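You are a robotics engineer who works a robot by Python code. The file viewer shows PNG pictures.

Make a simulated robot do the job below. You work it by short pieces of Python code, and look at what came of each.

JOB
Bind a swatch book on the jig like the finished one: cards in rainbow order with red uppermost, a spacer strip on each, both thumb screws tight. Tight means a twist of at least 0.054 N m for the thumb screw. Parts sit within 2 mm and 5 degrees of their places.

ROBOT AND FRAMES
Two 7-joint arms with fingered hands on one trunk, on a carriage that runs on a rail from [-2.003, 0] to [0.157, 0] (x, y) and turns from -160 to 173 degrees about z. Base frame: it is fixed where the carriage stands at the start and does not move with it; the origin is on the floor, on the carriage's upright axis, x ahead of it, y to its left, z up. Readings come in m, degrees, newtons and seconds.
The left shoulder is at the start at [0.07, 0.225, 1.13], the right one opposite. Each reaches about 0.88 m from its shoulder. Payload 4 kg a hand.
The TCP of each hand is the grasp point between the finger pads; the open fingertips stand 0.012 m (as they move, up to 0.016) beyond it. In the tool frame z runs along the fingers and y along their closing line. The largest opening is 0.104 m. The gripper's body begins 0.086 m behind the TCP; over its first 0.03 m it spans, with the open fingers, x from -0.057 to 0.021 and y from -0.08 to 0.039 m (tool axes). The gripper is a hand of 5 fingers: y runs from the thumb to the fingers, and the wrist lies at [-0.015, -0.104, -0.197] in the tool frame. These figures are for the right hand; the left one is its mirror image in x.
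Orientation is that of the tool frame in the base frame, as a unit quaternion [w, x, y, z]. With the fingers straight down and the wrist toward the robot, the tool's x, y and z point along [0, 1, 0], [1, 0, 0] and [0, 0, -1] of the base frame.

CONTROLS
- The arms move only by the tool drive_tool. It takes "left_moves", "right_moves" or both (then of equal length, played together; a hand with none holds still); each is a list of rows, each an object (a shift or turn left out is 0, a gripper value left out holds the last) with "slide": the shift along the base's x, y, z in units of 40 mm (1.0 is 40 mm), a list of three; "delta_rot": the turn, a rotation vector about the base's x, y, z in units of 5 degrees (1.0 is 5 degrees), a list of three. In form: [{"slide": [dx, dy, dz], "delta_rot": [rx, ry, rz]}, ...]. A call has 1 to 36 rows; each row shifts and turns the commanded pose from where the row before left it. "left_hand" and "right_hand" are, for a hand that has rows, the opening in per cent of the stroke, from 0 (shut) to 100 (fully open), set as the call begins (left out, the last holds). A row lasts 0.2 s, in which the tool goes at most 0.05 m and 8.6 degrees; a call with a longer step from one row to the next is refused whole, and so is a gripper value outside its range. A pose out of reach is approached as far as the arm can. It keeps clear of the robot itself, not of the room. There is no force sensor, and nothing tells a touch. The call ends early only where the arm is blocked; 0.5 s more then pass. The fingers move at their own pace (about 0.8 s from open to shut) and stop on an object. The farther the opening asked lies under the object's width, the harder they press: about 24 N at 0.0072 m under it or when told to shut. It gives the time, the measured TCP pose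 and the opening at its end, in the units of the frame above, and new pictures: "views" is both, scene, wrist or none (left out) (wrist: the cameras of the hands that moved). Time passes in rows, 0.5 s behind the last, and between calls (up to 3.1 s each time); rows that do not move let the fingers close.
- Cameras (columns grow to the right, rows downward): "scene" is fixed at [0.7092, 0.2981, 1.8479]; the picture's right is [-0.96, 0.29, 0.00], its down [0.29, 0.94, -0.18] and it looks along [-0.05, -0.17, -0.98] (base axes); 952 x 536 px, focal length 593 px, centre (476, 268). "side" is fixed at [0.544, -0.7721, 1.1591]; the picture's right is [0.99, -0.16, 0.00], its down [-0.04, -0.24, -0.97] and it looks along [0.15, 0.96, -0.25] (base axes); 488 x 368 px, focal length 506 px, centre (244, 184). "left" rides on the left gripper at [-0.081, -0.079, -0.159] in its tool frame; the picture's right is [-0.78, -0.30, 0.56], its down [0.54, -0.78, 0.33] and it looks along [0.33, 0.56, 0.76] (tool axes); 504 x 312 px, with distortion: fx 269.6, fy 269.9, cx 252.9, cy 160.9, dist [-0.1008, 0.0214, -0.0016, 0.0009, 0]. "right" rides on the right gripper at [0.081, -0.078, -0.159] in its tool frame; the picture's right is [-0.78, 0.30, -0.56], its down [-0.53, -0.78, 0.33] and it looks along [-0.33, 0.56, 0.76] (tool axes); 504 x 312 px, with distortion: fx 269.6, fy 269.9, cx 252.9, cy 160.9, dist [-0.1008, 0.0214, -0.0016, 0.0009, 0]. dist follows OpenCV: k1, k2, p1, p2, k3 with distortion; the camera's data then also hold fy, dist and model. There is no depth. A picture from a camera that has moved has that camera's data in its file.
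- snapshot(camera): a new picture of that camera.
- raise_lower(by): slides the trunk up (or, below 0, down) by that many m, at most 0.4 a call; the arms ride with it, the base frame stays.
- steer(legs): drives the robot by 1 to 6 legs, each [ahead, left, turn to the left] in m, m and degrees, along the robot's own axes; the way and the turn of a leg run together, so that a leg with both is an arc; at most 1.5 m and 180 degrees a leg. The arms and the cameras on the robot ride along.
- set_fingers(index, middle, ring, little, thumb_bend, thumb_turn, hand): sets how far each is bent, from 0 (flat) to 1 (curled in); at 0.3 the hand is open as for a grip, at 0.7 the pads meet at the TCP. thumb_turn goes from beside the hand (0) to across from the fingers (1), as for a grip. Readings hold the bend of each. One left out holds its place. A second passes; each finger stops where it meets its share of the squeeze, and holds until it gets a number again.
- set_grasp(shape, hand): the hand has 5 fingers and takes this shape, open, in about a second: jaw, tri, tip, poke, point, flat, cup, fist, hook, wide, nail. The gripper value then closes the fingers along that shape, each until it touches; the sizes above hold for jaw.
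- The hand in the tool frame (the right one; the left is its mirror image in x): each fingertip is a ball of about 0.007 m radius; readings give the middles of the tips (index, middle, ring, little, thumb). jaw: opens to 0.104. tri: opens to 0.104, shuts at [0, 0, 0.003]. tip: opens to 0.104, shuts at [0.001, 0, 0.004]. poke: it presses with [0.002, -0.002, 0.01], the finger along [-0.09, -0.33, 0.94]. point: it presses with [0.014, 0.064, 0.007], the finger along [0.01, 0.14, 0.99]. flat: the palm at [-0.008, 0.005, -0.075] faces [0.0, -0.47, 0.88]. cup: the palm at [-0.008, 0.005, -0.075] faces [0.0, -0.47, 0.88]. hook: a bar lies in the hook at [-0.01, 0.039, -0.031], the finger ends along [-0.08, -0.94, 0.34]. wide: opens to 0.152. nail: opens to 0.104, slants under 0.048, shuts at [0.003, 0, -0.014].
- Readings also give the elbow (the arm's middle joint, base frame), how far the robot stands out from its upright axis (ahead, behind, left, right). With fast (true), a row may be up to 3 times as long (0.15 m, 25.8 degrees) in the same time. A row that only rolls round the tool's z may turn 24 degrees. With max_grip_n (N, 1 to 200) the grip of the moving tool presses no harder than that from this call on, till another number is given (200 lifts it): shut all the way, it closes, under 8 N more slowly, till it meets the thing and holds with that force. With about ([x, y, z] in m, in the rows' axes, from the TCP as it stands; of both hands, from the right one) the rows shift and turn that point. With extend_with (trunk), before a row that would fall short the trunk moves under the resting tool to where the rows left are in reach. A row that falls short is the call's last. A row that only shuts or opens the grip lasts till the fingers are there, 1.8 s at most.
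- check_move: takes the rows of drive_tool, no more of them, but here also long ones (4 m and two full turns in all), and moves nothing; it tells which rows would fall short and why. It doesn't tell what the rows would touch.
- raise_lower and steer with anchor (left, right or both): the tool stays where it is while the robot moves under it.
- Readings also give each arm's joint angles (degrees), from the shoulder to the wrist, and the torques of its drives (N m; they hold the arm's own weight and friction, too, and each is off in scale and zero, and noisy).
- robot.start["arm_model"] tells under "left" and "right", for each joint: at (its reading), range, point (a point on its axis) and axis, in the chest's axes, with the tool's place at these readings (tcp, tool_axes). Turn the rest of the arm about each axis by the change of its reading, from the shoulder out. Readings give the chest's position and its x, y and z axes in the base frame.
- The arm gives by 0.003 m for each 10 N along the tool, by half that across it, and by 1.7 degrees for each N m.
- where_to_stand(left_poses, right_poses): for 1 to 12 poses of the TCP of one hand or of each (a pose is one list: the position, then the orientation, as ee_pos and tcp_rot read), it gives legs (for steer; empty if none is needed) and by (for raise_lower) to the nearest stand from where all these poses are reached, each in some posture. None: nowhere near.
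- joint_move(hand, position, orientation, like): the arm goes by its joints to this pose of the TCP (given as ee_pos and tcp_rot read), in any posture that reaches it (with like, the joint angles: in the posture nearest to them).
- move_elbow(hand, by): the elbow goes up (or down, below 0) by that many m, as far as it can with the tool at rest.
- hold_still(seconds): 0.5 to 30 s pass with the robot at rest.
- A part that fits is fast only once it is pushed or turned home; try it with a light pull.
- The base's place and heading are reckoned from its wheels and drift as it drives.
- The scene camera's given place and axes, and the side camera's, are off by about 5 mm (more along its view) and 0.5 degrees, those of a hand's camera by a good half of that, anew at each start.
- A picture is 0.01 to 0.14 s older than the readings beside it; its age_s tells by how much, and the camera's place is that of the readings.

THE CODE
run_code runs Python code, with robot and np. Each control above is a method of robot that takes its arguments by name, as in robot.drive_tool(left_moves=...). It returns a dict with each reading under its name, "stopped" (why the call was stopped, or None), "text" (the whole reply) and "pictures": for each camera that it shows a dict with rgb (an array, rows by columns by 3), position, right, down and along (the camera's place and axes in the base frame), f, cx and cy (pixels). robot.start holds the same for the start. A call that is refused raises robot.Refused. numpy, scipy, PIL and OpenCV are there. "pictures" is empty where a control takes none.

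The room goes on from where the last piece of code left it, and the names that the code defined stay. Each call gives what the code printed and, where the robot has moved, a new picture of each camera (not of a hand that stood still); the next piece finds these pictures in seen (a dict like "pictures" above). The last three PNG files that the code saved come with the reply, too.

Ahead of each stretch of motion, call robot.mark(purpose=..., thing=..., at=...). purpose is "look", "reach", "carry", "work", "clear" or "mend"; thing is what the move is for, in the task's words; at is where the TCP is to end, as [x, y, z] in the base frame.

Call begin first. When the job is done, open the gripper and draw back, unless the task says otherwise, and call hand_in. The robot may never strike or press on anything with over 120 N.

Request:
begin()

```text
The code runs in /workdir/runs/start0.
clock: 0.0
left_ee_pos: [0.5159, 0.3539, 1.0483]
left_tcp_rot: [0.0, 0.706, 0.708, -0.001]
left_width: 0.1037
left_shape: jaw
left_bend: [0.3, 0.3, 0.3, 0.3, 0.3, 0.97]
left_fingertips: [[-0.0052, 0.0581, 0.0027], [0.0109, 0.058, 0.0039], [0.0278, 0.0601, -0.0002], [0.0431, 0.0568, -0.0193], [-0.0005, -0.0591, 0.002]]
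left_joint angles: [49.6, 56.2, -13.4, 115.2, 60.2, -104.7, 29.2]
left_joint torques: [10.94, 5.69, 6.24, 1.12, -0.31, 0.6, -0.04]
left_elbow: [0.2299, 0.5067, 1.0179]
right_ee_pos: [0.5132, -0.0887, 1.0574]
right_tcp_rot: [0.001, 0.707, 0.707, 0.0]
right_width: 0.1034
right_shape: jaw
right_bend: [0.3, 0.3, 0.3, 0.3, 0.3, 0.97]
right_fingertips: [[0.0061, 0.0583, 0.0027], [-0.0113, 0.0597, 0.0041], [-0.0276, 0.0594, 0.0008], [-0.0426, 0.057, -0.0189], [-0.0005, -0.0586, 0.0016]]
right_joint angles: [77.1, 27.1, -51.1, 116.7, 52.7, -115.2, 65.5]
right_joint torques: [13.83, -0.99, 7.32, -0.7, -0.72, 0.31, 0.11]
right_elbow: [0.3745, -0.3633, 1.0732]
trunk travel left (down, up): [-0.625, 0.315]
robot x, y, heading: [0.002, -0.0003, -0.1]
stands out: [0.591, 2.223, 0.585, 0.442]
chest position: [-0.0002, -0.0006, 1.1298]
chest axes: [[1.0, 0.0, 0.0], [0.0, 1.0, 0.0], [0.0, 0.0, 1.0]]
at 0 s; pictures: scene, right, left, side
```

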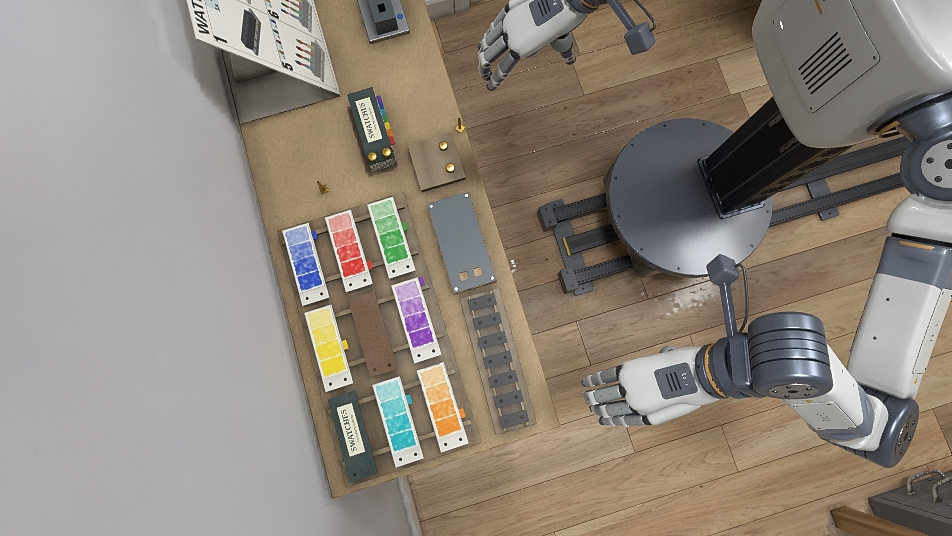

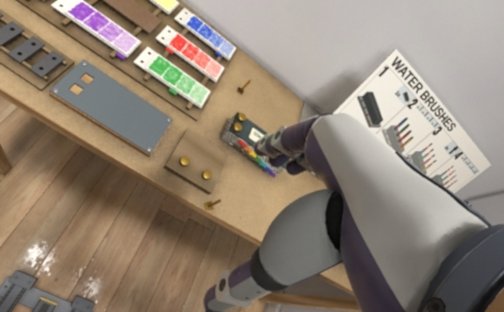

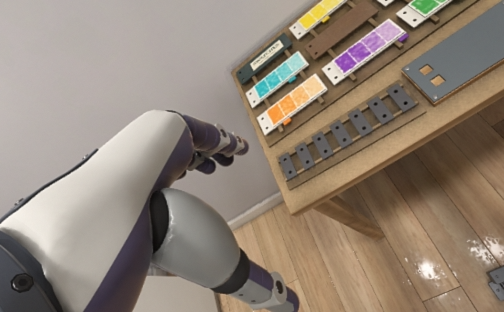

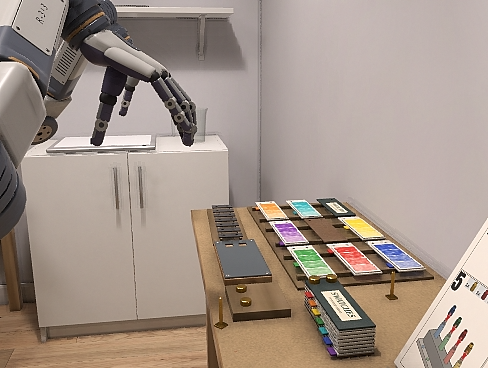

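```python
from PIL import Image
import cv2, os
print(robot.start.keys())
P=robot.start['pictures']
for k,v in P.items():
    print(k,{a:(b if a!='rgb' else b.shape) for a,b in v.items()})
def crop(img,x0,y0,x1,y1,s,name):
    im=Image.fromarray(img[y0:y1,x0:x1]).resize(((x1-x0)*s,(y1-y0)*s),Image.BICUBIC); im.save(name)
crop(P['scene']['rgb'],300,70,510,300,5,'a.png')
crop(P['side']['rgb'],190,180,450,368,5,'b.png')
crop(P['scene']['rgb'],270,180,550,500,4,'c.png')
print(robot.start['arm_model'])
print(os.listdir('.'))
```

```text
dict_keys(['stopped', 'text', 'clock', 'left_ee_pos', 'left_tcp_rot', 'left_width', 'left_shape', 'left_bend', 'left_fingertips', 'left_joint angles', 'left_joint torques', 'left_elbow', 'right_ee_pos', 'right_tcp_rot', 'right_width', 'right_shape', 'right_bend', 'right_fingertips', 'right_joint angles', 'right_joint torques', 'right_elbow', 'trunk travel left (down, up)', 'robot x, y, heading', 'stands out', 'chest position', 'chest axes', 'pictures', 'arm_model'])
scene {'position': array([0.7092, 0.2981, 1.8479]), 'right': array([-0.9566,  0.2914,  0.    ]), 'down': array([ 0.2866,  0.9409, -0.1806]), 'along': array([-0.0526, -0.1728, -0.9835]), 'f': 593.0, 'cx': 476.0, 'cy': 268.0, 'age_s': 0.035, 'rgb': (536, 952, 3)}
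right {'position': array([ 0.4345, -0.0068,  1.2171]), 'right': array([ 0.2965, -0.7761,  0.5565]), 'down': array([-0.7774, -0.5347, -0.3314]), 'along': array([ 0.5547, -0.3344, -0.7619]), 'f': 269.6, 'cx': 252.9, 'cy': 160.9, 'fy': 269.9, 'dist': array([-0.1008,  0.0214, -0.0016,  0.0009,  0.    ]), 'model': 'radial', 'age_s': 0.021, 'rgb': (312, 504, 3)}
left {'position': array([0.4363, 0.2723, 1.2062]), 'right': array([-0.2964, -0.7771, -0.5551]), 'down': array([-0.7778,  0.5337, -0.3318]), 'along': array([ 0.5541,  0.3334, -0.7627]), 'f': 269.6, 'cx': 252.9, 'cy': 160.9, 'fy': 269.9, 'dist': array([-0.1008,  0.0214, -0.0016,  0.0009,  0.    ]), 'model': 'radial', 'age_s': 0.038, 'rgb': (312, 504, 3)}
side {'position': array([ 0.544 , -0.7721,  1.1591]), 'right': array([ 0.9879, -0.1552,  0.    ]), 'down': array([-0.0381, -0.2425, -0.9694]), 'along': array([ 0.1505,  0.9576, -0.2455]), 'f': 505.5, 'cx': 244.0, 'cy': 184.0, 'age_s': 0.033, 'rgb': (368, 488, 3)}
{'left': {'at': [49.55, 56.24, -13.4, 115.22, 60.23, -104.67, 29.18], 'range': [[-66.0, 170.0], [-23.0, 147.0], [-147.0, 147.0], [2.0, 144.0], [-164.0, 164.0], [-115.0, 115.0], [-172.0, 172.0]], 'point': [[0.07, 0.155, 0.0], [0.07, 0.225, 0.0], [0.1131, 0.3098, -0.0368], [0.2293, 0.5051, -0.1103], [0.2972, 0.4708, -0.0388], [0.4111, 0.3684, 0.1158], [0.4441, 0.3684, 0.0718]], 'axis': [[0.0, -1.0, 0.0], [0.6487, 0.0, 0.761], [-0.423, -0.8313, 0.3605], [0.4651, -0.5407, -0.701], [-0.5232, 0.4708, -0.7103], [-0.3889, -0.8736, -0.2925], [-0.6011, 0.0, 0.7992]], 'slides': [False, False, False, False, False, False, False], 'tcp': [0.5153, 0.3533, -0.0816], 'tool_axes': [[-0.0009, 1.0, -0.0006], [1.0, 0.0009, -0.0009], [-0.0009, -0.0006, -1.0]]}, 'right': {'at': [77.13, 27.07, -51.12, 116.69, 52.72, -115.17, 65.52], 'range':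 [[-66.0, 170.0], [-23.0, 147.0], [-147.0, 147.0], [2.0, 144.0], [-164.0, 164.0], [-115.0, 115.0], [-172.0, 172.0]], 'point': [[0.07, -0.155, 0.0], [0.07, -0.225, 0.0], [0.1585, -0.2714, -0.0202], [0.3748, -0.3659, -0.0568], [0.3992, -0.2834, 0.0024], [0.4087, -0.1042, 0.1254], [0.4418, -0.1042, 0.0814]], 'axis': [[0.0, -1.0, 0.0], [-0.2227, 0.0, -0.9749], [0.8681, -0.4551, -0.1983], [-0.1051, -0.5589, 0.8226], [0.0436, 0.8237, 0.5653], [0.7268, -0.4144, 0.5477], [0.6018, 0.0, -0.7986]], 'slides': [False, False, False, False, False, False, False], 'tcp': [0.5131, -0.0892, -0.0719], 'tool_axes': [[0.0001, 1.0, 0.0], [1.0, -0.0001, 0.0], [0.0, 0.0, -1.0]]}}
['now.json', '.link', '.new', 'a.png', '.mark', 'c.png', '.shown', 'printed.txt', 'pics', 'b.png']
at 0 s; pictures: a.png, b.png, c.png
```

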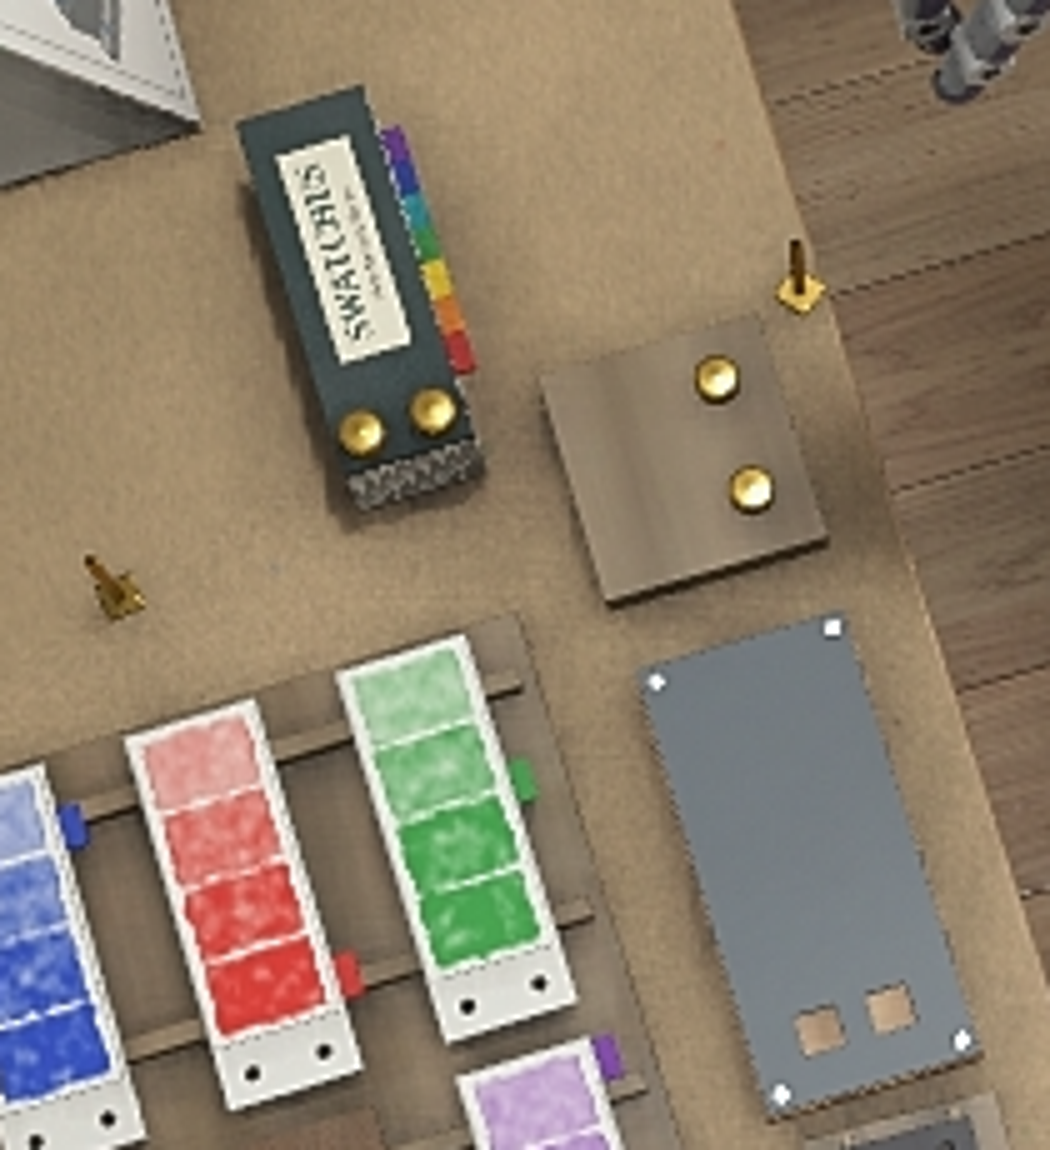

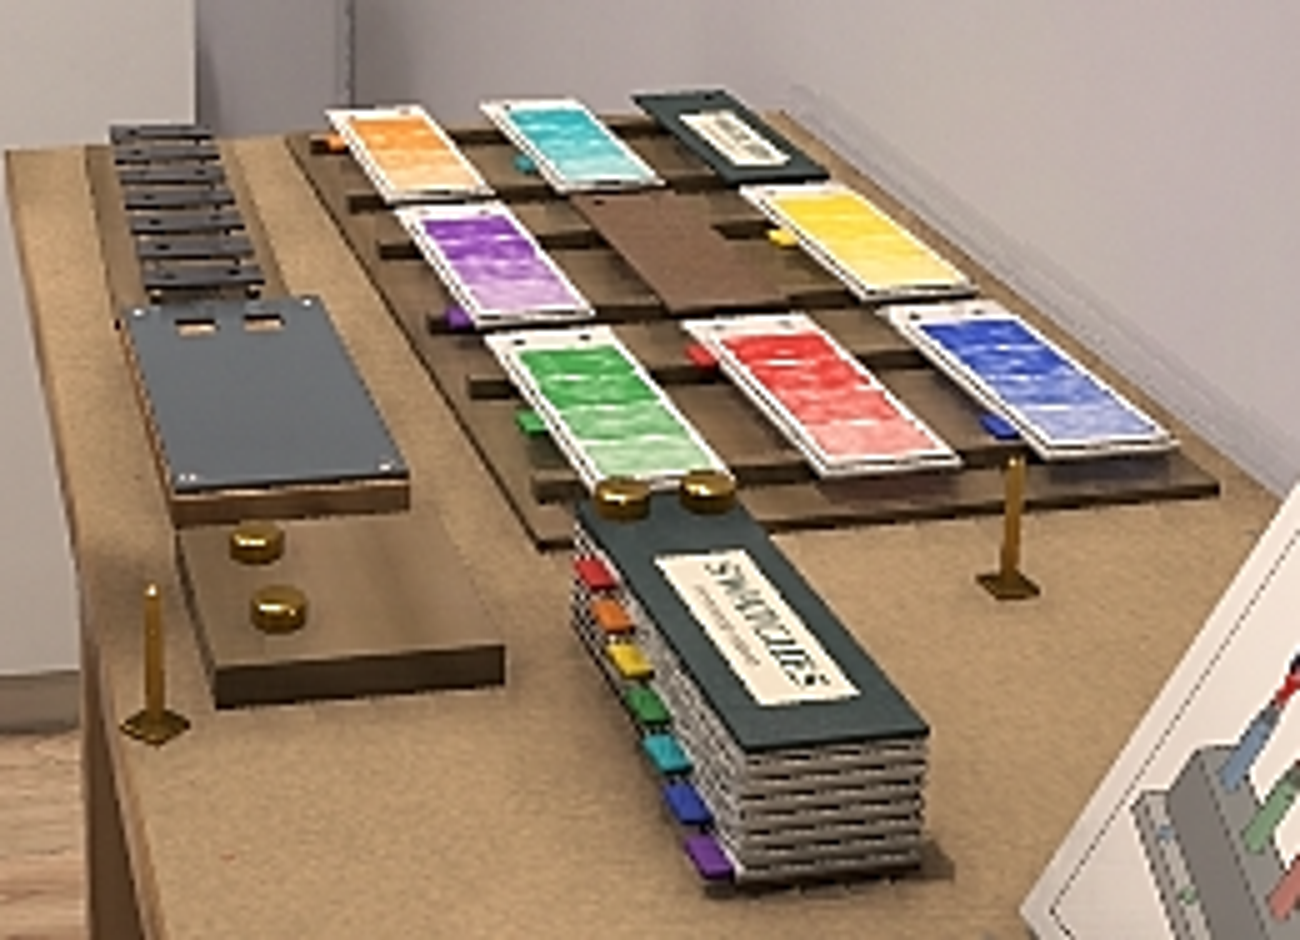

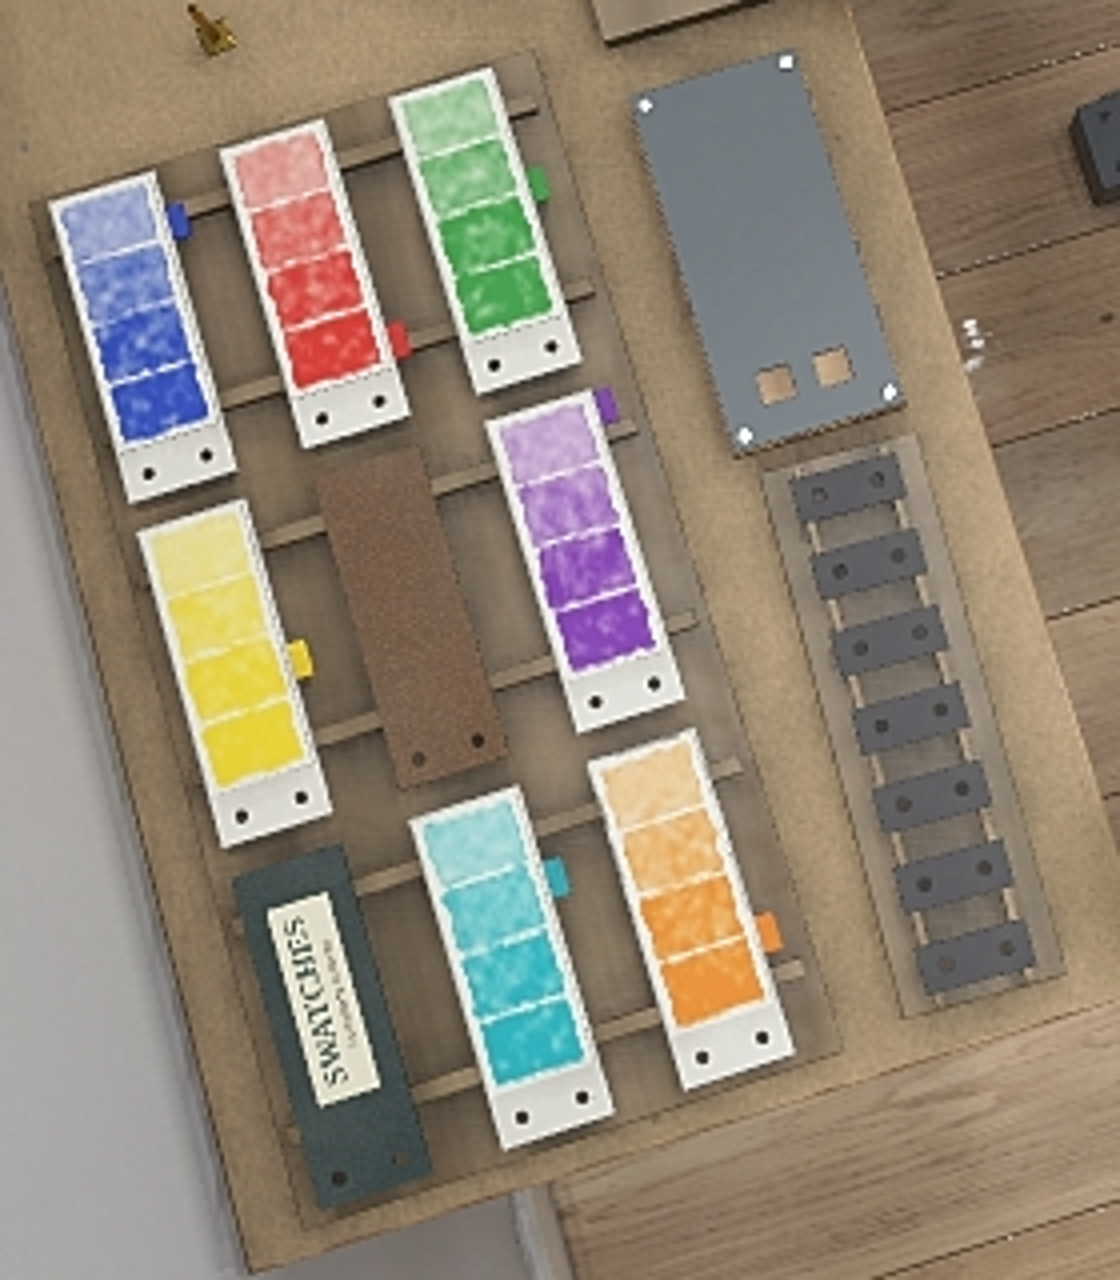

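```python
from scipy.spatial.transform import Rotation as Rot
from scipy.optimize import least_squares
np.set_printoptions(precision=4,suppress=True,linewidth=160)
S=[robot.snapshot(camera='scene') for i in range(2)]
print(S[0].keys())
a=S[0]['pictures']['scene']['rgb'].astype(float);b=S[1]['pictures']['scene']['rgb'].astype(float)
print(np.abs(a-b).mean(), np.abs(a-P['scene']['rgb']).mean(), S[1].get('clock'))
def crop(img,x0,y0,x1,y1,s,name,grid=None,gamma=1.0):
    im=np.clip(img[y0:y1,x0:x1].astype(float),0,255)
    im=(255*(im/255)**gamma).astype(np.uint8)
    im=np.array(Image.fromarray(im).resize(((x1-x0)*s,(y1-y0)*s),Image.LANCZOS))
    if grid:
        for x in range((x0//grid+1)*grid,x1,grid):
            X=int((x-x0+0.5)*s); cv2.line(im,(X,0),(X,8),(255,0,255),1); cv2.putText(im,str(x),(X-12,20),0,0.4,(255,0,255),1)
        for y in range((y0//grid+1)*grid,y1,grid):
            Y=int((y-y0+0.5)*s); cv2.line(im,(0,Y),(8,Y),(255,0,255),1); cv2.putText(im,str(y),(10,Y+4),0,0.4,(255,0,255),1)
    if name: Image.fromarray(im).save(name)
    return im
crop(P['right']['rgb'],0,0,300,230,5,'a.png',20)
crop(P['left']['rgb'],220,0,504,220,5,'b.png',20)
crop(P['side']['rgb'],200,260,410,368,7,'c.png',10,0.7)
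```

```text
dict_keys(['stopped', 'text', 'taken', 'pictures'])
0.7993220609139178 0.7985257535850161 None
at 0 s; pictures: a.png, b.png, c.png
```

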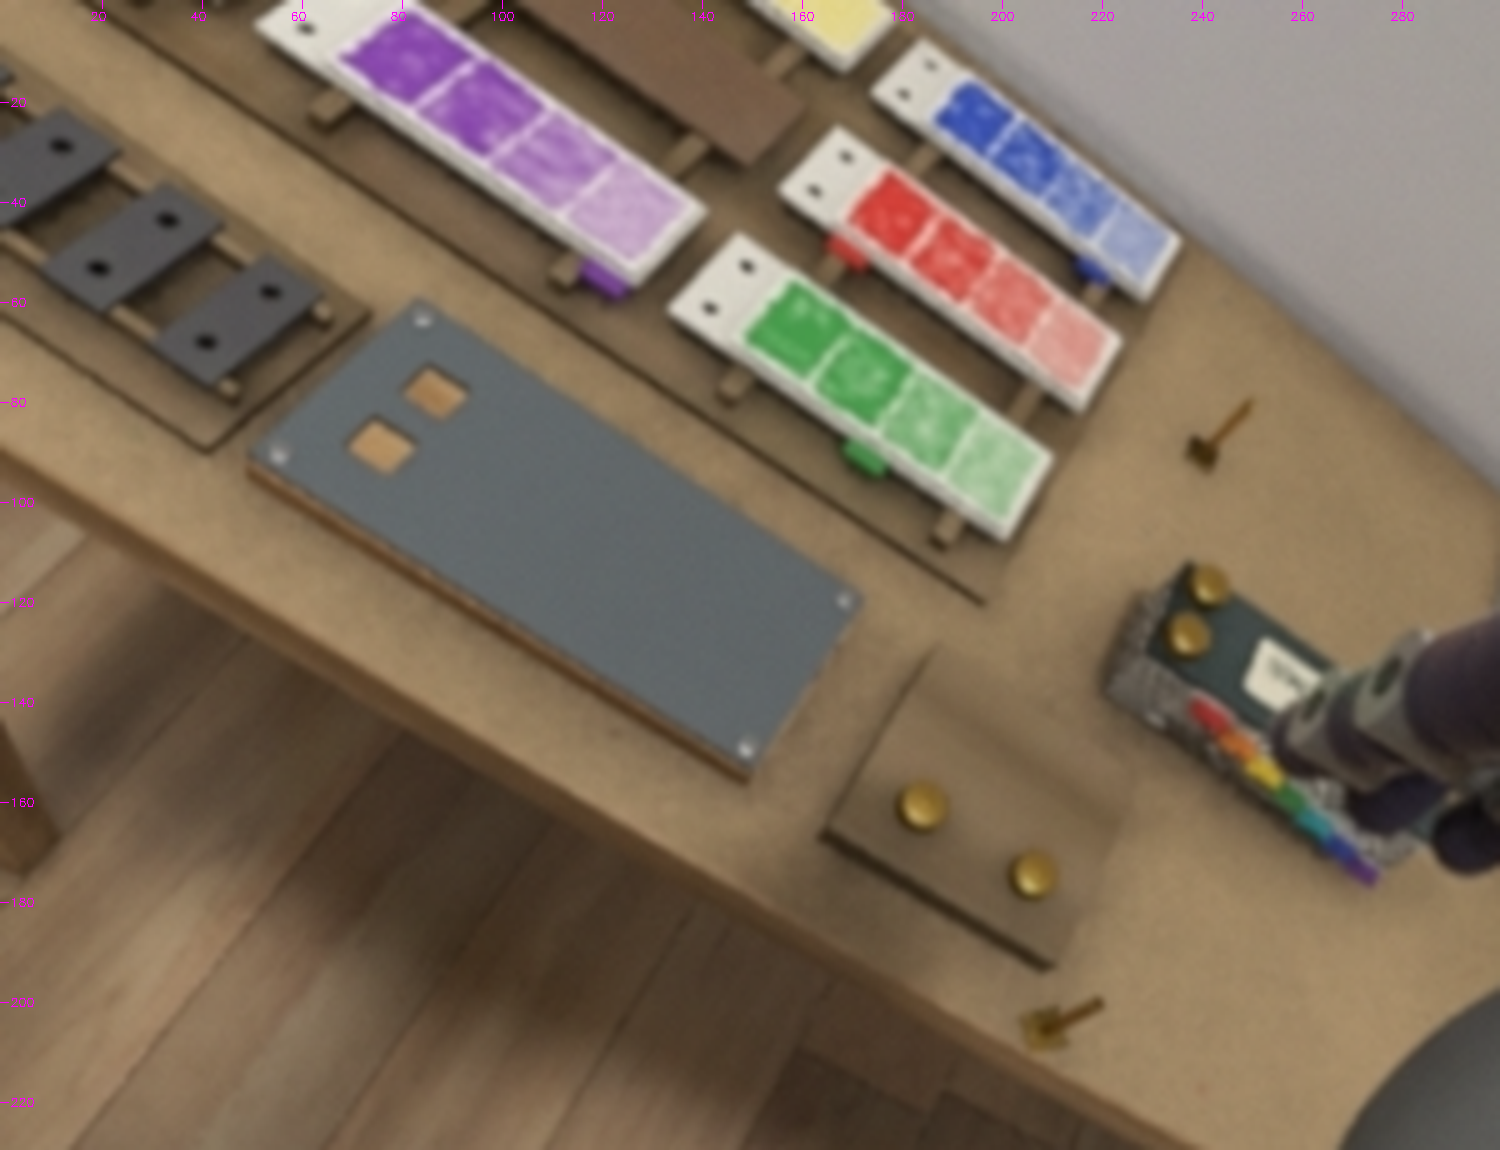

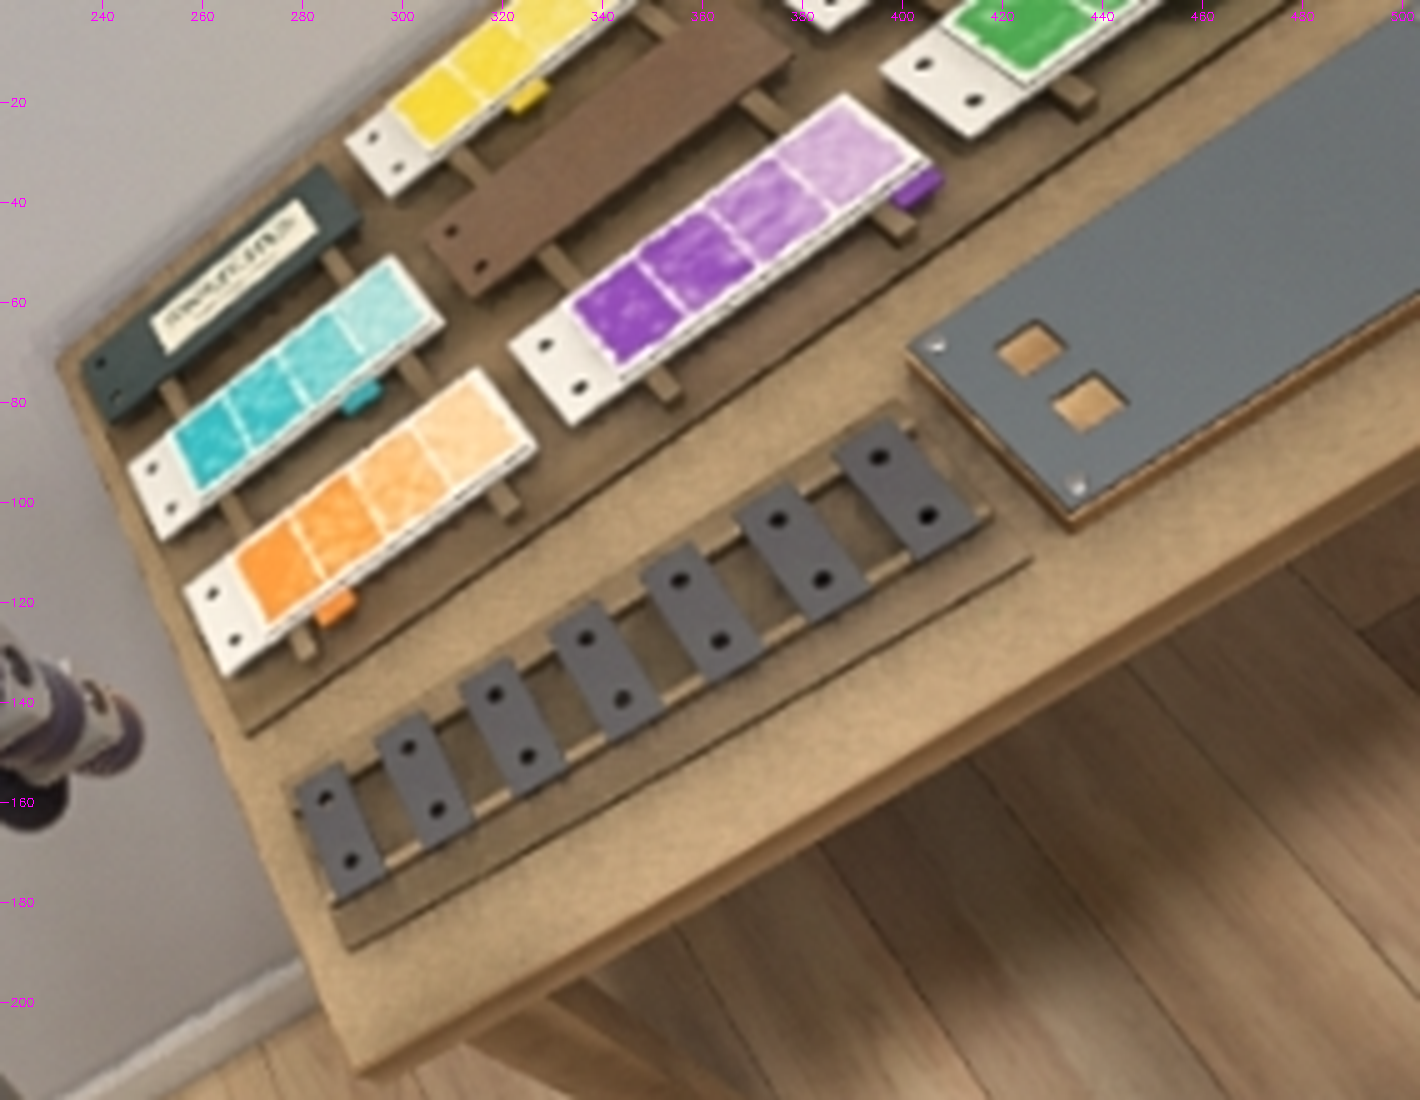

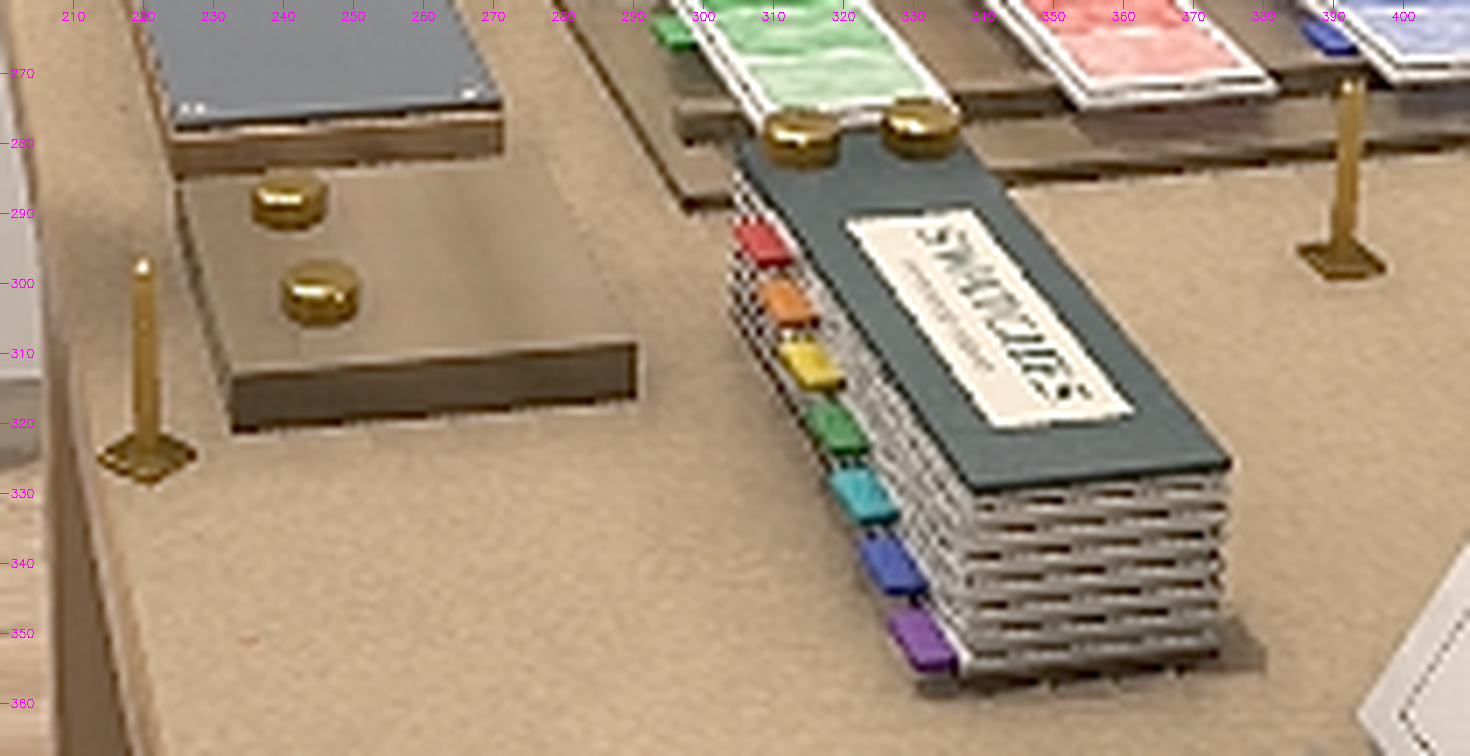

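```python
def avg(cam,n=6):
    L=[robot.snapshot(camera=cam)['pictures'][cam] for i in range(n)]
    d=dict(L[0]); d['rgb']=np.mean([l['rgb'].astype(float) for l in L],0); return d
V0={c:avg(c) for c in ['scene','side','left','right']}
for c in V0: print(c,V0[c]['position'],V0[c]['along'])
def gray(img): return img.astype(float).mean(2)
def blob(img,u,v,r=3.0,dark=True,it=4):
    g=gray(img) if img.ndim==3 else img
    if not dark: g=255-g
    for i in range(it):
        R=int(np.ceil(r+2)); x0=int(round(u))-R; y0=int(round(v))-R
        if x0<0 or y0<0 or x0+2*R+1>g.shape[1] or y0+2*R+1>g.shape[0]: return np.array([u,v])
        p=g[y0:y0+2*R+1,x0:x0+2*R+1]; Y,X=np.mgrid[y0:y0+2*R+1,x0:x0+2*R+1]
        d=np.hypot(X-u,Y-v); bg=np.median(p[(d>r-0.5)&(d<r+1)]); mn=p[d<r].min()
        w=np.clip(bg-p-0.2*(bg-mn),0,None)*(d<=r)
        if w.sum()==0: break
        u=(w*X).sum()/w.sum(); v=(w*Y).sum()/w.sum()
    return np.array([u,v])
def camR(c): 
    R=np.array([c['right'],c['down'],c['along']]).T
    U,_,Vt=np.linalg.svd(R); return U@Vt
def proj(c,X):
    X=np.atleast_2d(X); R=c['R'] if 'R' in c else camR(c)
    q=(X-c['position'])@R; x=q[:,0]/q[:,2]; y=q[:,1]/q[:,2]
    if 'dist' in c:
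        k1,k2,p1,p2,k3=c['dist']; r2=x*x+y*y; s=1+k1*r2+k2*r2*r2+k3*r2**3
        x,y=x*s+2*p1*x*y+p2*(r2+2*x*x), y*s+p1*(r2+2*y*y)+2*p2*x*y
    return np.c_[c['f']*x+c['cx']-0.5, c.get('fy',c['f'])*y+c['cy']-0.5]
def ray(c,uv):
    uv=np.atleast_2d(np.array(uv,float)); R=c['R'] if 'R' in c else camR(c)
    xd=(uv[:,0]-c['cx']+0.5)/c['f']; yd=(uv[:,1]-c['cy']+0.5)/c.get('fy',c['f']); x=xd.copy();y=yd.copy()
    if 'dist' in c:
        k1,k2,p1,p2,k3=c['dist']
        for i in range(20):
            r2=x*x+y*y; s=1+k1*r2+k2*r2*r2+k3*r2**3
            x,y=(xd-2*p1*x*y-p2*(r2+2*x*x))/s,(yd-p1*(r2+2*y*y)-2*p2*x*y)/s
    d=np.c_[x,y,np.ones_like(x)]@R.T
    return d/np.linalg.norm(d,axis=1)[:,None]
def onz(c,uv,z):
    d=ray(c,uv); t=(z-c['position'][2])/d[:,2]; r=c['position']+d*t[:,None]
    return r[0] if np.ndim(uv)==1 else r
def tri(obs):
    A=np.zeros((3,3));b=np.zeros(3)
    for c,uv in obs:
        d=ray(c,uv)[0]; M=np.eye(3)-np.outer(d,d); A+=M;b+=M@c['position']
    return np.linalg.solve(A,b)
def C(x,y,x0,y0,s): return (x0+(x+0.5)/s-0.5,y0+(y+0.5)/s-0.5)
sc=lambda x,y:C(x,y,270,180,4); rc=lambda x,y:C(x,y,0,0,5); lc=lambda x,y:C(x,y,220,0,5)
# n = near hole (small x), f = far hole
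O={'scene':{'blue_f':sc(148,473),'blue_n':sc(206,455),'red_f':sc(321,418),'red_n':sc(379,401),'green_f':sc(494,365),'green_n':sc(551,347),
 'yellow_f':sc(241,816),'yellow_n':sc(301,797),'back_f':sc(418,760),'back_n':sc(477,740),'violet_f':sc(595,702),'violet_n':sc(654,683),
 'front_f':sc(339,1178),'front_n':sc(400,1159),'cyan_f':sc(522,1117),'cyan_n':sc(582,1097),'orange_f':sc(702,1057),'orange_n':sc(762,1038),
 's0_f':sc(819,495),'s0_n':sc(877,479),'s1_f':sc(840,571),'s1_n':sc(898,555),'s2_f':sc(861,648),'s2_n':sc(920,632),'s3_f':sc(881,726),'s3_n':sc(941,710),
 's4_f':sc(903,804),'s4_n':sc(962,789),'s5_f':sc(924,884),'s5_n':sc(984,868),'s6_f':sc(946,964),'s6_n':sc(1006,948)},
 'right':{'blue_f':rc(931,65),'blue_n':rc(904,94),'red_f':rc(846,157),'red_n':rc(814,191),'green_f':rc(747,266),'green_n':rc(710,308),'violet_n':rc(306,28),
 's0_f':rc(270,292),'s0_n':rc(206,342),'s1_f':rc(167,219),'s1_n':rc(98,268),'s2_f':rc(61,146)},
 'left':{'green_f':lc(923,64),'green_n':lc(974,100),'yellow_f':lc(373,137),'yellow_n':lc(398,167),'back_f':lc(451,231),'back_n':lc(480,266),'violet_f':lc(545,345),'violet_n':lc(579,387),
 'front_f':lc(100,363),'front_n':lc(116,397),'cyan_f':lc(152,468),'cyan_n':lc(171,508),'orange_f':lc(212,593),'orange_n':lc(234,639),
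 's0_f':lc(879,457),'s0_n':lc(927,515),'s1_f':lc(778,519),'s1_n':lc(822,579),'s2_f':lc(679,580),'s2_n':lc(720,640),'s3_f':lc(586,638),'s3_n':lc(622,699),
 's4_f':lc(495,694),'s4_n':lc(527,756),'s5_f':lc(408,747),'s5_n':lc(437,809),'s6_f':lc(325,797),'s6_n':lc(351,861)}}
for c in O:
    for k in O[c]:
        u=O[c][k]; n=blob(V0[c]['rgb'],*u,r=2.8)
        if np.linalg.norm(n-u)>0.7: print('moved',c,k,n-u); n=np.array(u)
        O[c][k]=n
ac=lambda x,y:C(x,y,300,70,5); bc=lambda x,y:C(x,y,190,180,5); dc=lambda x,y:C(x,y,200,260,7)
O['side']={}
def add(k,**kw):
    for c,u in kw.items(): O[c][k]=np.array(u)
add('pk_f',scene=ac(819,1030),right=rc(435,391),left=lc(1031,348),side=bc(263,321))
add('pk_n',scene=ac(890,1008),right=rc(381,446),left=lc(1090,402),side=bc(196,325))
add('j_ln',scene=ac(962,1040),right=rc(278,455),left=lc(1077,486),side=bc(139,313))
add('j_lf',scene=ac(781,1094),right=rc(422,319),left=lc(936,345),side=bc(307,301))
add('j_rn',scene=ac(832,628),right=rc(746,748),side=dc(192,108))
add('j_rf',scene=ac(656,681),right=rc(844,600),side=dc(472,93))
add('postA_top',scene=ac(796,241),right=rc(1100,1002),side=dc(143,260))
add('postB_top',scene=ac(90,558),right=rc(1249,403),side=dc(1351,80))
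add('postA_bot',scene=ac(801,292),right=rc(1046,1028),side=dc(147,455))
add('postB_bot',scene=ac(120,597),right=rc(1204,452),side=dc(1342,258))
add('scr1',scene=ac(751,488),right=rc(924,804),side=dc(289,192))
add('scr2',scene=ac(717,377),right=rc(1034,873),side=dc(320,283))
add('mscr_n',scene=ac(433,410),right=rc(1189,634),side=dc(801,128))
add('mscr_f',scene=ac(361,431),right=rc(1210,583),side=dc(921,118))
names=sorted(set(k for c in O for k in O[c]))
for k in names:
    obs=[(V0[c],O[c][k]) for c in O if k in O[c]]
    X=tri(obs); print(k,X,[np.round(proj(c,X)[0]-u,1) for c,u in obs])
```

```text
scene [0.7092 0.2981 1.8479] [-0.0526 -0.1728 -0.9835]
side [ 0.544  -0.7721  1.1591] [ 0.1505  0.9576 -0.2455]
left [0.4363 0.2723 1.2062] [ 0.5541  0.3334 -0.7627]
right [ 0.4345 -0.0068  1.2171] [ 0.5547 -0.3344 -0.7619]
moved scene front_n [-1.625   0.2526]
back_f [0.8718 0.2366 0.8166] [array([0.1, 0.3]), array([ 0.2, -0.2])]
back_n [0.8455 0.2364 0.8167] [array([0.1, 0.2]), array([ 0.2, -0.1])]
blue_f [0.9519 0.0849 0.8151] [array([1. , 1.2]), array([1.2, 0.3])]
blue_n [0.9257 0.0845 0.8149] [array([1.1, 1.2]), array([1.4, 0.3])]
cyan_f [0.869  0.3912 0.8179] [array([0.1, 0.2]), array([ 0.1, -0.1])]
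cyan_n [0.8428 0.3909 0.8174] [array([0.1, 0.2]), array([ 0.1, -0.1])]
front_f [0.9483 0.3926 0.8173] [array([0.1, 0.3]), array([ 0.1, -0.1])]
front_n [0.9216 0.3924 0.819 ] [array([0.1, 0.2]), array([ 0.1, -0.1])]
green_f [0.794  0.0823 0.8168] [array([0.9, 0.9]), array([1.3, 0.1]), array([0.1, 0.1])]
green_n [0.7676 0.0818 0.8171] [array([0.9, 1. ]), array([1.3, 0.1]), array([ 0.2, -0. ])]
j_lf [0.6997 0.1435 0.8115] [array([-0.7,  1.2]), array([2.1, 0.7]), array([-0.1,  0.3]), array([-1.5, -0.4])]
j_ln [0.6332 0.1435 0.8105] [array([-0.9,  1.3]), array([2.3, 0.7]), array([-0.2,  0.1]), array([-1.9, -0.4])]
j_rf [ 0.7001 -0.0136  0.8116] [array([-0.6,  1.7]), array([1.7, 0.9]), array([-1.4, -0.4])]
j_rn [ 0.6332 -0.0137  0.8124] [array([-0.5,  1.7]), array([2.1, 0.6]), array([-1.6, -0.3])]
mscr_f [ 0.7743 -0.1201  0.848 ] [array([-0.1,  2.3]), array([1.9, 1.1]), array([-0.8, -0.3])]
mscr_n [ 0.748  -0.1207  0.8478] [array([-0.3,  2.1]), array([1.8, 1. ]), array([-1. , -0.3])]
orange_f [0.7903 0.3901 0.8176] [array([0.1, 0.2]), array([ 0.1, -0.1])]
orange_n [0.7639 0.3896 0.8177] [array([0.1, 0.2]), array([ 0.1, -0.1])]
pk_f [0.6799 0.1254 0.8113] [array([-0.5,  1.1]), array([2. , 0.8]), array([-0.3,  0.2]), array([-1.3, -0.4])]
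pk_n [0.6537 0.1251 0.8112] [array([-0.6,  1.1]), array([2.1, 0.7]), array([-0.4,  0.1]), array([-1.6, -0.4])]
postA_bot [ 0.6073 -0.1465  0.8001] [array([-1.4,  1.9]), array([1.5, 1. ]), array([-2.2, -0.4])]
postA_top [ 0.6072 -0.1468  0.8421] [array([-1. ,  2.4]), array([2.2, 1.1]), array([-2. , -0.4])]
postB_bot [ 0.8783 -0.1048  0.8005] [array([0.1, 1.6]), array([1.2, 0.8]), array([-0.4, -0.4])]
postB_top [ 0.8774 -0.1043  0.8417] [array([0.9, 2.3]), array([2.1, 0.5]), array([-0.4,  0.1])]
red_f [0.8728 0.0835 0.8157] [array([1. , 1.1]), array([1.3, 0.2])]
red_n [0.8467 0.0832 0.8157] [array([1. , 1.1]), array([1.4, 0.2])]
s0_f [0.6736 0.1783 0.8171] [array([0.5, 0.9]), array([ 0.9, -0.2]), array([ 0.8, -0.2])]
s0_n [0.6474 0.1793 0.8172] [array([0.4, 0.7]), array([ 0.6, -0.2]), array([ 0.8, -0.2])]
s1_f [0.675  0.2127 0.8164] [array([0.4, 0.5]), array([ 0.8, -0.3]), array([0.6, 0.1])]
s1_n [0.649  0.2136 0.8163] [array([0.4, 0.5]), array([ 0.7, -0.3]), array([0.6, 0. ])]
s2_f [0.6763 0.2471 0.8159] [array([0.3, 0.5]), array([ 0.7, -0.5]), array([0.7, 0.2])]
s2_n [0.6504 0.2479 0.8173] [array([0.1, 0.4]), array([ 0.4, -0.3])]
s3_f [0.6779 0.2811 0.8172] [array([0.1, 0.3]), array([ 0.3, -0.2])]
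s3_n [0.6515 0.2819 0.8175] [array([0.1, 0.3]), array([ 0.3, -0.2])]
s4_f [0.6787 0.3155 0.8176] [array([0.1, 0.3]), array([ 0.2, -0.2])]
s4_n [0.6528 0.3165 0.817 ] [array([0.2, 0.3]), array([ 0.3, -0.2])]
s5_f [0.6801 0.3496 0.8178] [array([0.1, 0.1]), array([ 0.1, -0.1])]
s5_n [0.6537 0.3505 0.8179] [array([0.1, 0.2]), array([ 0.2, -0.2])]
s6_f [0.6812 0.3837 0.8185] [array([0., 0.]), array([ 0., -0.])]
s6_n [0.6547 0.3849 0.8179] [array([0.1, 0.1]), array([ 0.1, -0.1])]
scr1 [ 0.6472 -0.0712  0.8175] [array([-0.8,  2. ]), array([2. , 0.9]), array([-1.8, -0.4])]
scr2 [ 0.6471 -0.1153  0.818 ] [array([-0.8,  2.2]), array([2.1, 0.8]), array([-1.9, -0.3])]
violet_f [0.7927 0.2355 0.8163] [array([0.1, 0.3]), array([ 0.3, -0.2])]
violet_n [0.7657 0.2357 0.8161] [array([0.6, 0.4]), array([ 1.1, -0.3]), array([0.3, 0.3])]
yellow_f [0.9505 0.2377 0.8166] [array([0. , 0.2]), array([ 0.1, -0.1])]
yellow_n [0.9242 0.2375 0.8163] [array([0. , 0.2]), array([ 0.1, -0.1])]
at 0 s; pictures: none, as the robot has not moved
```

```python
O['scene'].pop('front_n'); O['left'].pop('front_n')
names=sorted(set(k for c in O for k in O[c]))
cams=['scene','side','left','right']
def adj(c,p):
    d=dict(c); d['R']=Rot.from_rotvec(p[3:6]).as_matrix()@camR(c); d['position']=c['position']+p[:3]; return d
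X0=np.array([tri([(V0[c],O[c][k]) for c in O if k in O[c]]) for k in names])
sig={'scene':(0.005,0.5),'side':(0.005,0.5),'left':(0.003,0.3),'right':(0.003,0.3)}
holes=[k for k in names if k[-2:] in('_n','_f') and not k.startswith(('pk','mscr'))]
def res(x):
    r=[];X=x[24:].reshape(-1,3)
    for i,c in enumerate(cams):
        p=x[6*i:6*i+6]; cc=adj(V0[c],p); ks=list(O[c]); idx=[names.index(k) for k in ks]
        w=np.array([0.12 if k in holes else 0.4 for k in ks])
        r.append(((proj(cc,X[idx])-np.array([O[c][k] for k in ks]))/w[:,None]).ravel())
        r.append(p[:3]/sig[c][0]); r.append(p[3:]/np.radians(sig[c][1]))
    for grp in ([k for k in holes if k[0]=='s'],[k for k in holes if k[0]!='s' and k[:4] not in('back','fron')],['j_lf','j_ln','j_rf','j_rn']):
        z=X[[names.index(k) for k in grp],2]; r.append((z-z.mean())/0.0002)
    return np.concatenate(r)
sol=least_squares(res,np.r_[np.zeros(24),X0.ravel()],loss='soft_l1',x_scale=1e-3)
CAM={c:adj(V0[c],sol.x[6*i:6*i+6]) for i,c in enumerate(cams)}
for i,c in enumerate(cams): print(c,sol.x[6*i:6*i+3],np.degrees(sol.x[6*i+3:6*i+6]))
W=dict(zip(names,sol.x[24:].reshape(-1,3)))
for k in names: print(k,W[k],[np.round(proj(CAM[c],W[k])[0]-O[c][k],1).tolist() for c in cams if k in O[c]])
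def ortho(c,x0,x1,y0,y1,z,res=0.0005,name=None,gamma=1,grid=0.02):
    # picture: up = +x, left = +y
    xs=np.arange(x1,x0,-res); ys=np.arange(y1,y0,-res); Y,X=np.meshgrid(ys,xs)
    uv=proj(c,np.c_[X.ravel(),Y.ravel(),np.full(X.size,z)]).astype(np.float32)
    im=cv2.remap(c['rgb'].astype(np.float32),uv[:,0].reshape(X.shape),uv[:,1].reshape(X.shape),cv2.INTER_CUBIC)
    im=(255*(np.clip(im,0,255)/255)**gamma).astype(np.uint8)
    if grid:
        for x in np.arange(np.ceil(x0/grid)*grid,x1,grid):
            r=int(round((x1-x)/res)); cv2.line(im,(0,r),(8,r),(255,0,255),1); cv2.putText(im,'%.3f'%x,(10,r+4),0,0.35,(255,0,255),1)
        for y in np.arange(np.ceil(y0/grid)*grid,y1,grid):
            r=int(round((y1-y)/res)); cv2.line(im,(r,0),(r,8),(255,0,255),1); cv2.putText(im,'%.3f'%y,(r-16,20),0,0.35,(255,0,255),1)
    if name: Image.fromarray(im).save(name)
    return im
ortho(CAM['scene'],0.57,1.01,-0.28,0.44,0.816,0.0005,'a.png',grid=0.04);
```

```text
scene [-0.0042 -0.0002 -0.0068] [ 0.2275 -0.323   0.0861]
side [-0.0021 -0.0034  0.0031] [0.137  0.0913 0.0575]
left [ 0.0021  0.0027 -0.0012] [-0.1185  0.1045  0.1982]
right [ 0.0001 -0.001   0.0019] [ 0.2522 -0.0424 -0.081 ]
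back_f [0.8727 0.2405 0.8152] [[0.0, 0.0], [0.0, -0.0]]
back_n [0.8465 0.2402 0.8154] [[-0.0, -0.1], [-0.1, 0.0]]
blue_f [0.9535 0.0879 0.8152] [[-0.1, -0.0], [-0.1, 0.0]]
blue_n [0.9274 0.0875 0.8152] [[0.0, 0.0], [0.1, -0.0]]
cyan_f [0.8701 0.3948 0.8153] [[-0.0, 0.0], [0.1, 0.0]]
cyan_n [0.8438 0.3944 0.8152] [[0.0, 0.0], [0.0, -0.1]]
front_f [0.9492 0.3963 0.815 ] [[0.0, 0.1], [0.1, -0.1]]
green_f [0.7965 0.0854 0.8152] [[-0.0, -0.0], [-0.0, 0.0], [-0.0, -0.0]]
green_n [0.7702 0.0848 0.8153] [[-0.0, 0.0], [0.0, 0.0], [0.0, 0.0]]
j_lf [0.7    0.1471 0.8129] [[-0.0, 0.1], [-0.1, 0.2], [-0.1, 0.1], [0.1, 0.1]]
j_ln [0.6333 0.147  0.8129] [[0.1, -0.1], [-0.3, -0.3], [-0.1, -0.0], [0.2, -0.2]]
j_rf [ 0.7004 -0.0098  0.8129] [[-0.1, -0.1], [0.0, -0.2], [-0.1, 0.1]]
j_rn [ 0.6335 -0.0099  0.8129] [[0.4, -0.0], [0.2, 0.3], [-0.0, -0.1]]
mscr_f [ 0.7746 -0.1162  0.8487] [[0.0, 0.2], [0.0, -0.0], [0.2, 0.1]]
mscr_n [ 0.7483 -0.1168  0.8486] [[-0.0, -0.0], [-0.0, -0.0], [-0.0, 0.0]]
orange_f [0.7915 0.3935 0.8152] [[0.0, 0.0], [0.0, -0.0]]
orange_n [0.7652 0.393  0.8152] [[0.0, 0.0], [0.0, -0.0]]
pk_f [0.6802 0.1289 0.8131] [[0.2, -0.2], [0.2, -0.0], [-0.2, -0.0], [-0.0, 0.1]]
pk_n [0.6539 0.1286 0.813 ] [[0.3, -0.2], [0.0, 0.0], [-0.3, 0.0], [0.1, 0.0]]
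postA_bot [ 0.6076 -0.1424  0.8001] [[-0.5, -0.3], [-0.0, -0.1], [-0.5, 0.1]]
postA_top [ 0.6074 -0.1427  0.8426] [[-0.1, 0.1], [-0.0, -0.0], [0.0, 0.1]]
postB_bot [ 0.8788 -0.101   0.8009] [[-0.0, -0.1], [0.1, -0.1], [-0.4, 0.1]]
postB_top [ 0.8777 -0.101   0.8431] [[0.4, 0.1], [0.0, 0.2], [0.8, -0.3]]
red_f [0.8749 0.0865 0.8152] [[-0.0, -0.0], [-0.0, 0.0]]
red_n [0.8489 0.0863 0.8152] [[0.0, -0.0], [0.0, -0.0]]
s0_f [0.6761 0.1817 0.815 ] [[-0.0, 0.4], [0.1, -0.0], [0.0, 0.0]]
s0_n [0.6499 0.1826 0.815 ] [[-0.1, 0.2], [0.1, -0.0], [-0.0, 0.1]]
s1_f [0.6773 0.2159 0.8149] [[0.0, 0.0], [0.0, -0.0], [0.0, -0.0]]
s1_n [0.6513 0.2168 0.8149] [[0.1, -0.0], [-0.0, -0.0], [0.0, -0.0]]
s2_f [0.6785 0.2503 0.8149] [[-0.0, -0.0], [0.1, 0.0], [-0.0, -0.1]]
s2_n [0.6523 0.2512 0.8149] [[-0.0, 0.0], [0.0, 0.0]]
s3_f [0.6796 0.2844 0.8149] [[-0.0, -0.0], [-0.0, 0.0]]
s3_n [0.6534 0.2852 0.8149] [[-0.0, -0.0], [-0.0, 0.0]]
s4_f [0.6805 0.3188 0.8149] [[-0.0, 0.0], [0.0, 0.0]]
s4_n [0.6545 0.3196 0.8148] [[0.1, 0.0], [-0.0, -0.1]]
s5_f [0.6818 0.3529 0.8149] [[-0.1, -0.1], [-0.0, 0.1]]
s5_n [0.6554 0.3538 0.8149] [[-0.0, -0.0], [-0.0, 0.0]]
s6_f [0.683  0.3871 0.815 ] [[-0.1, -0.0], [0.0, 0.2]]
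s6_n [0.6564 0.3881 0.8149] [[-0.0, -0.0], [-0.1, 0.0]]
scr1 [ 0.6475 -0.0673  0.8182] [[-0.1, 0.0], [-0.1, 0.0], [0.0, -0.0]]
scr2 [ 0.6474 -0.1112  0.8185] [[-0.0, 0.1], [-0.1, 0.0], [0.1, -0.0]]
violet_f [0.7939 0.2392 0.8152] [[0.0, -0.0], [-0.0, -0.0]]
violet_n [0.7678 0.2389 0.8152] [[0.0, -0.0], [-0.1, -0.0], [-0.0, 0.1]]
yellow_f [0.9511 0.2418 0.8152] [[-0.0, -0.0], [-0.1, 0.0]]
yellow_n [0.9248 0.2416 0.8152] [[0.0, -0.0], [-0.1, -0.0]]
at 0 s; pictures: a.png
```

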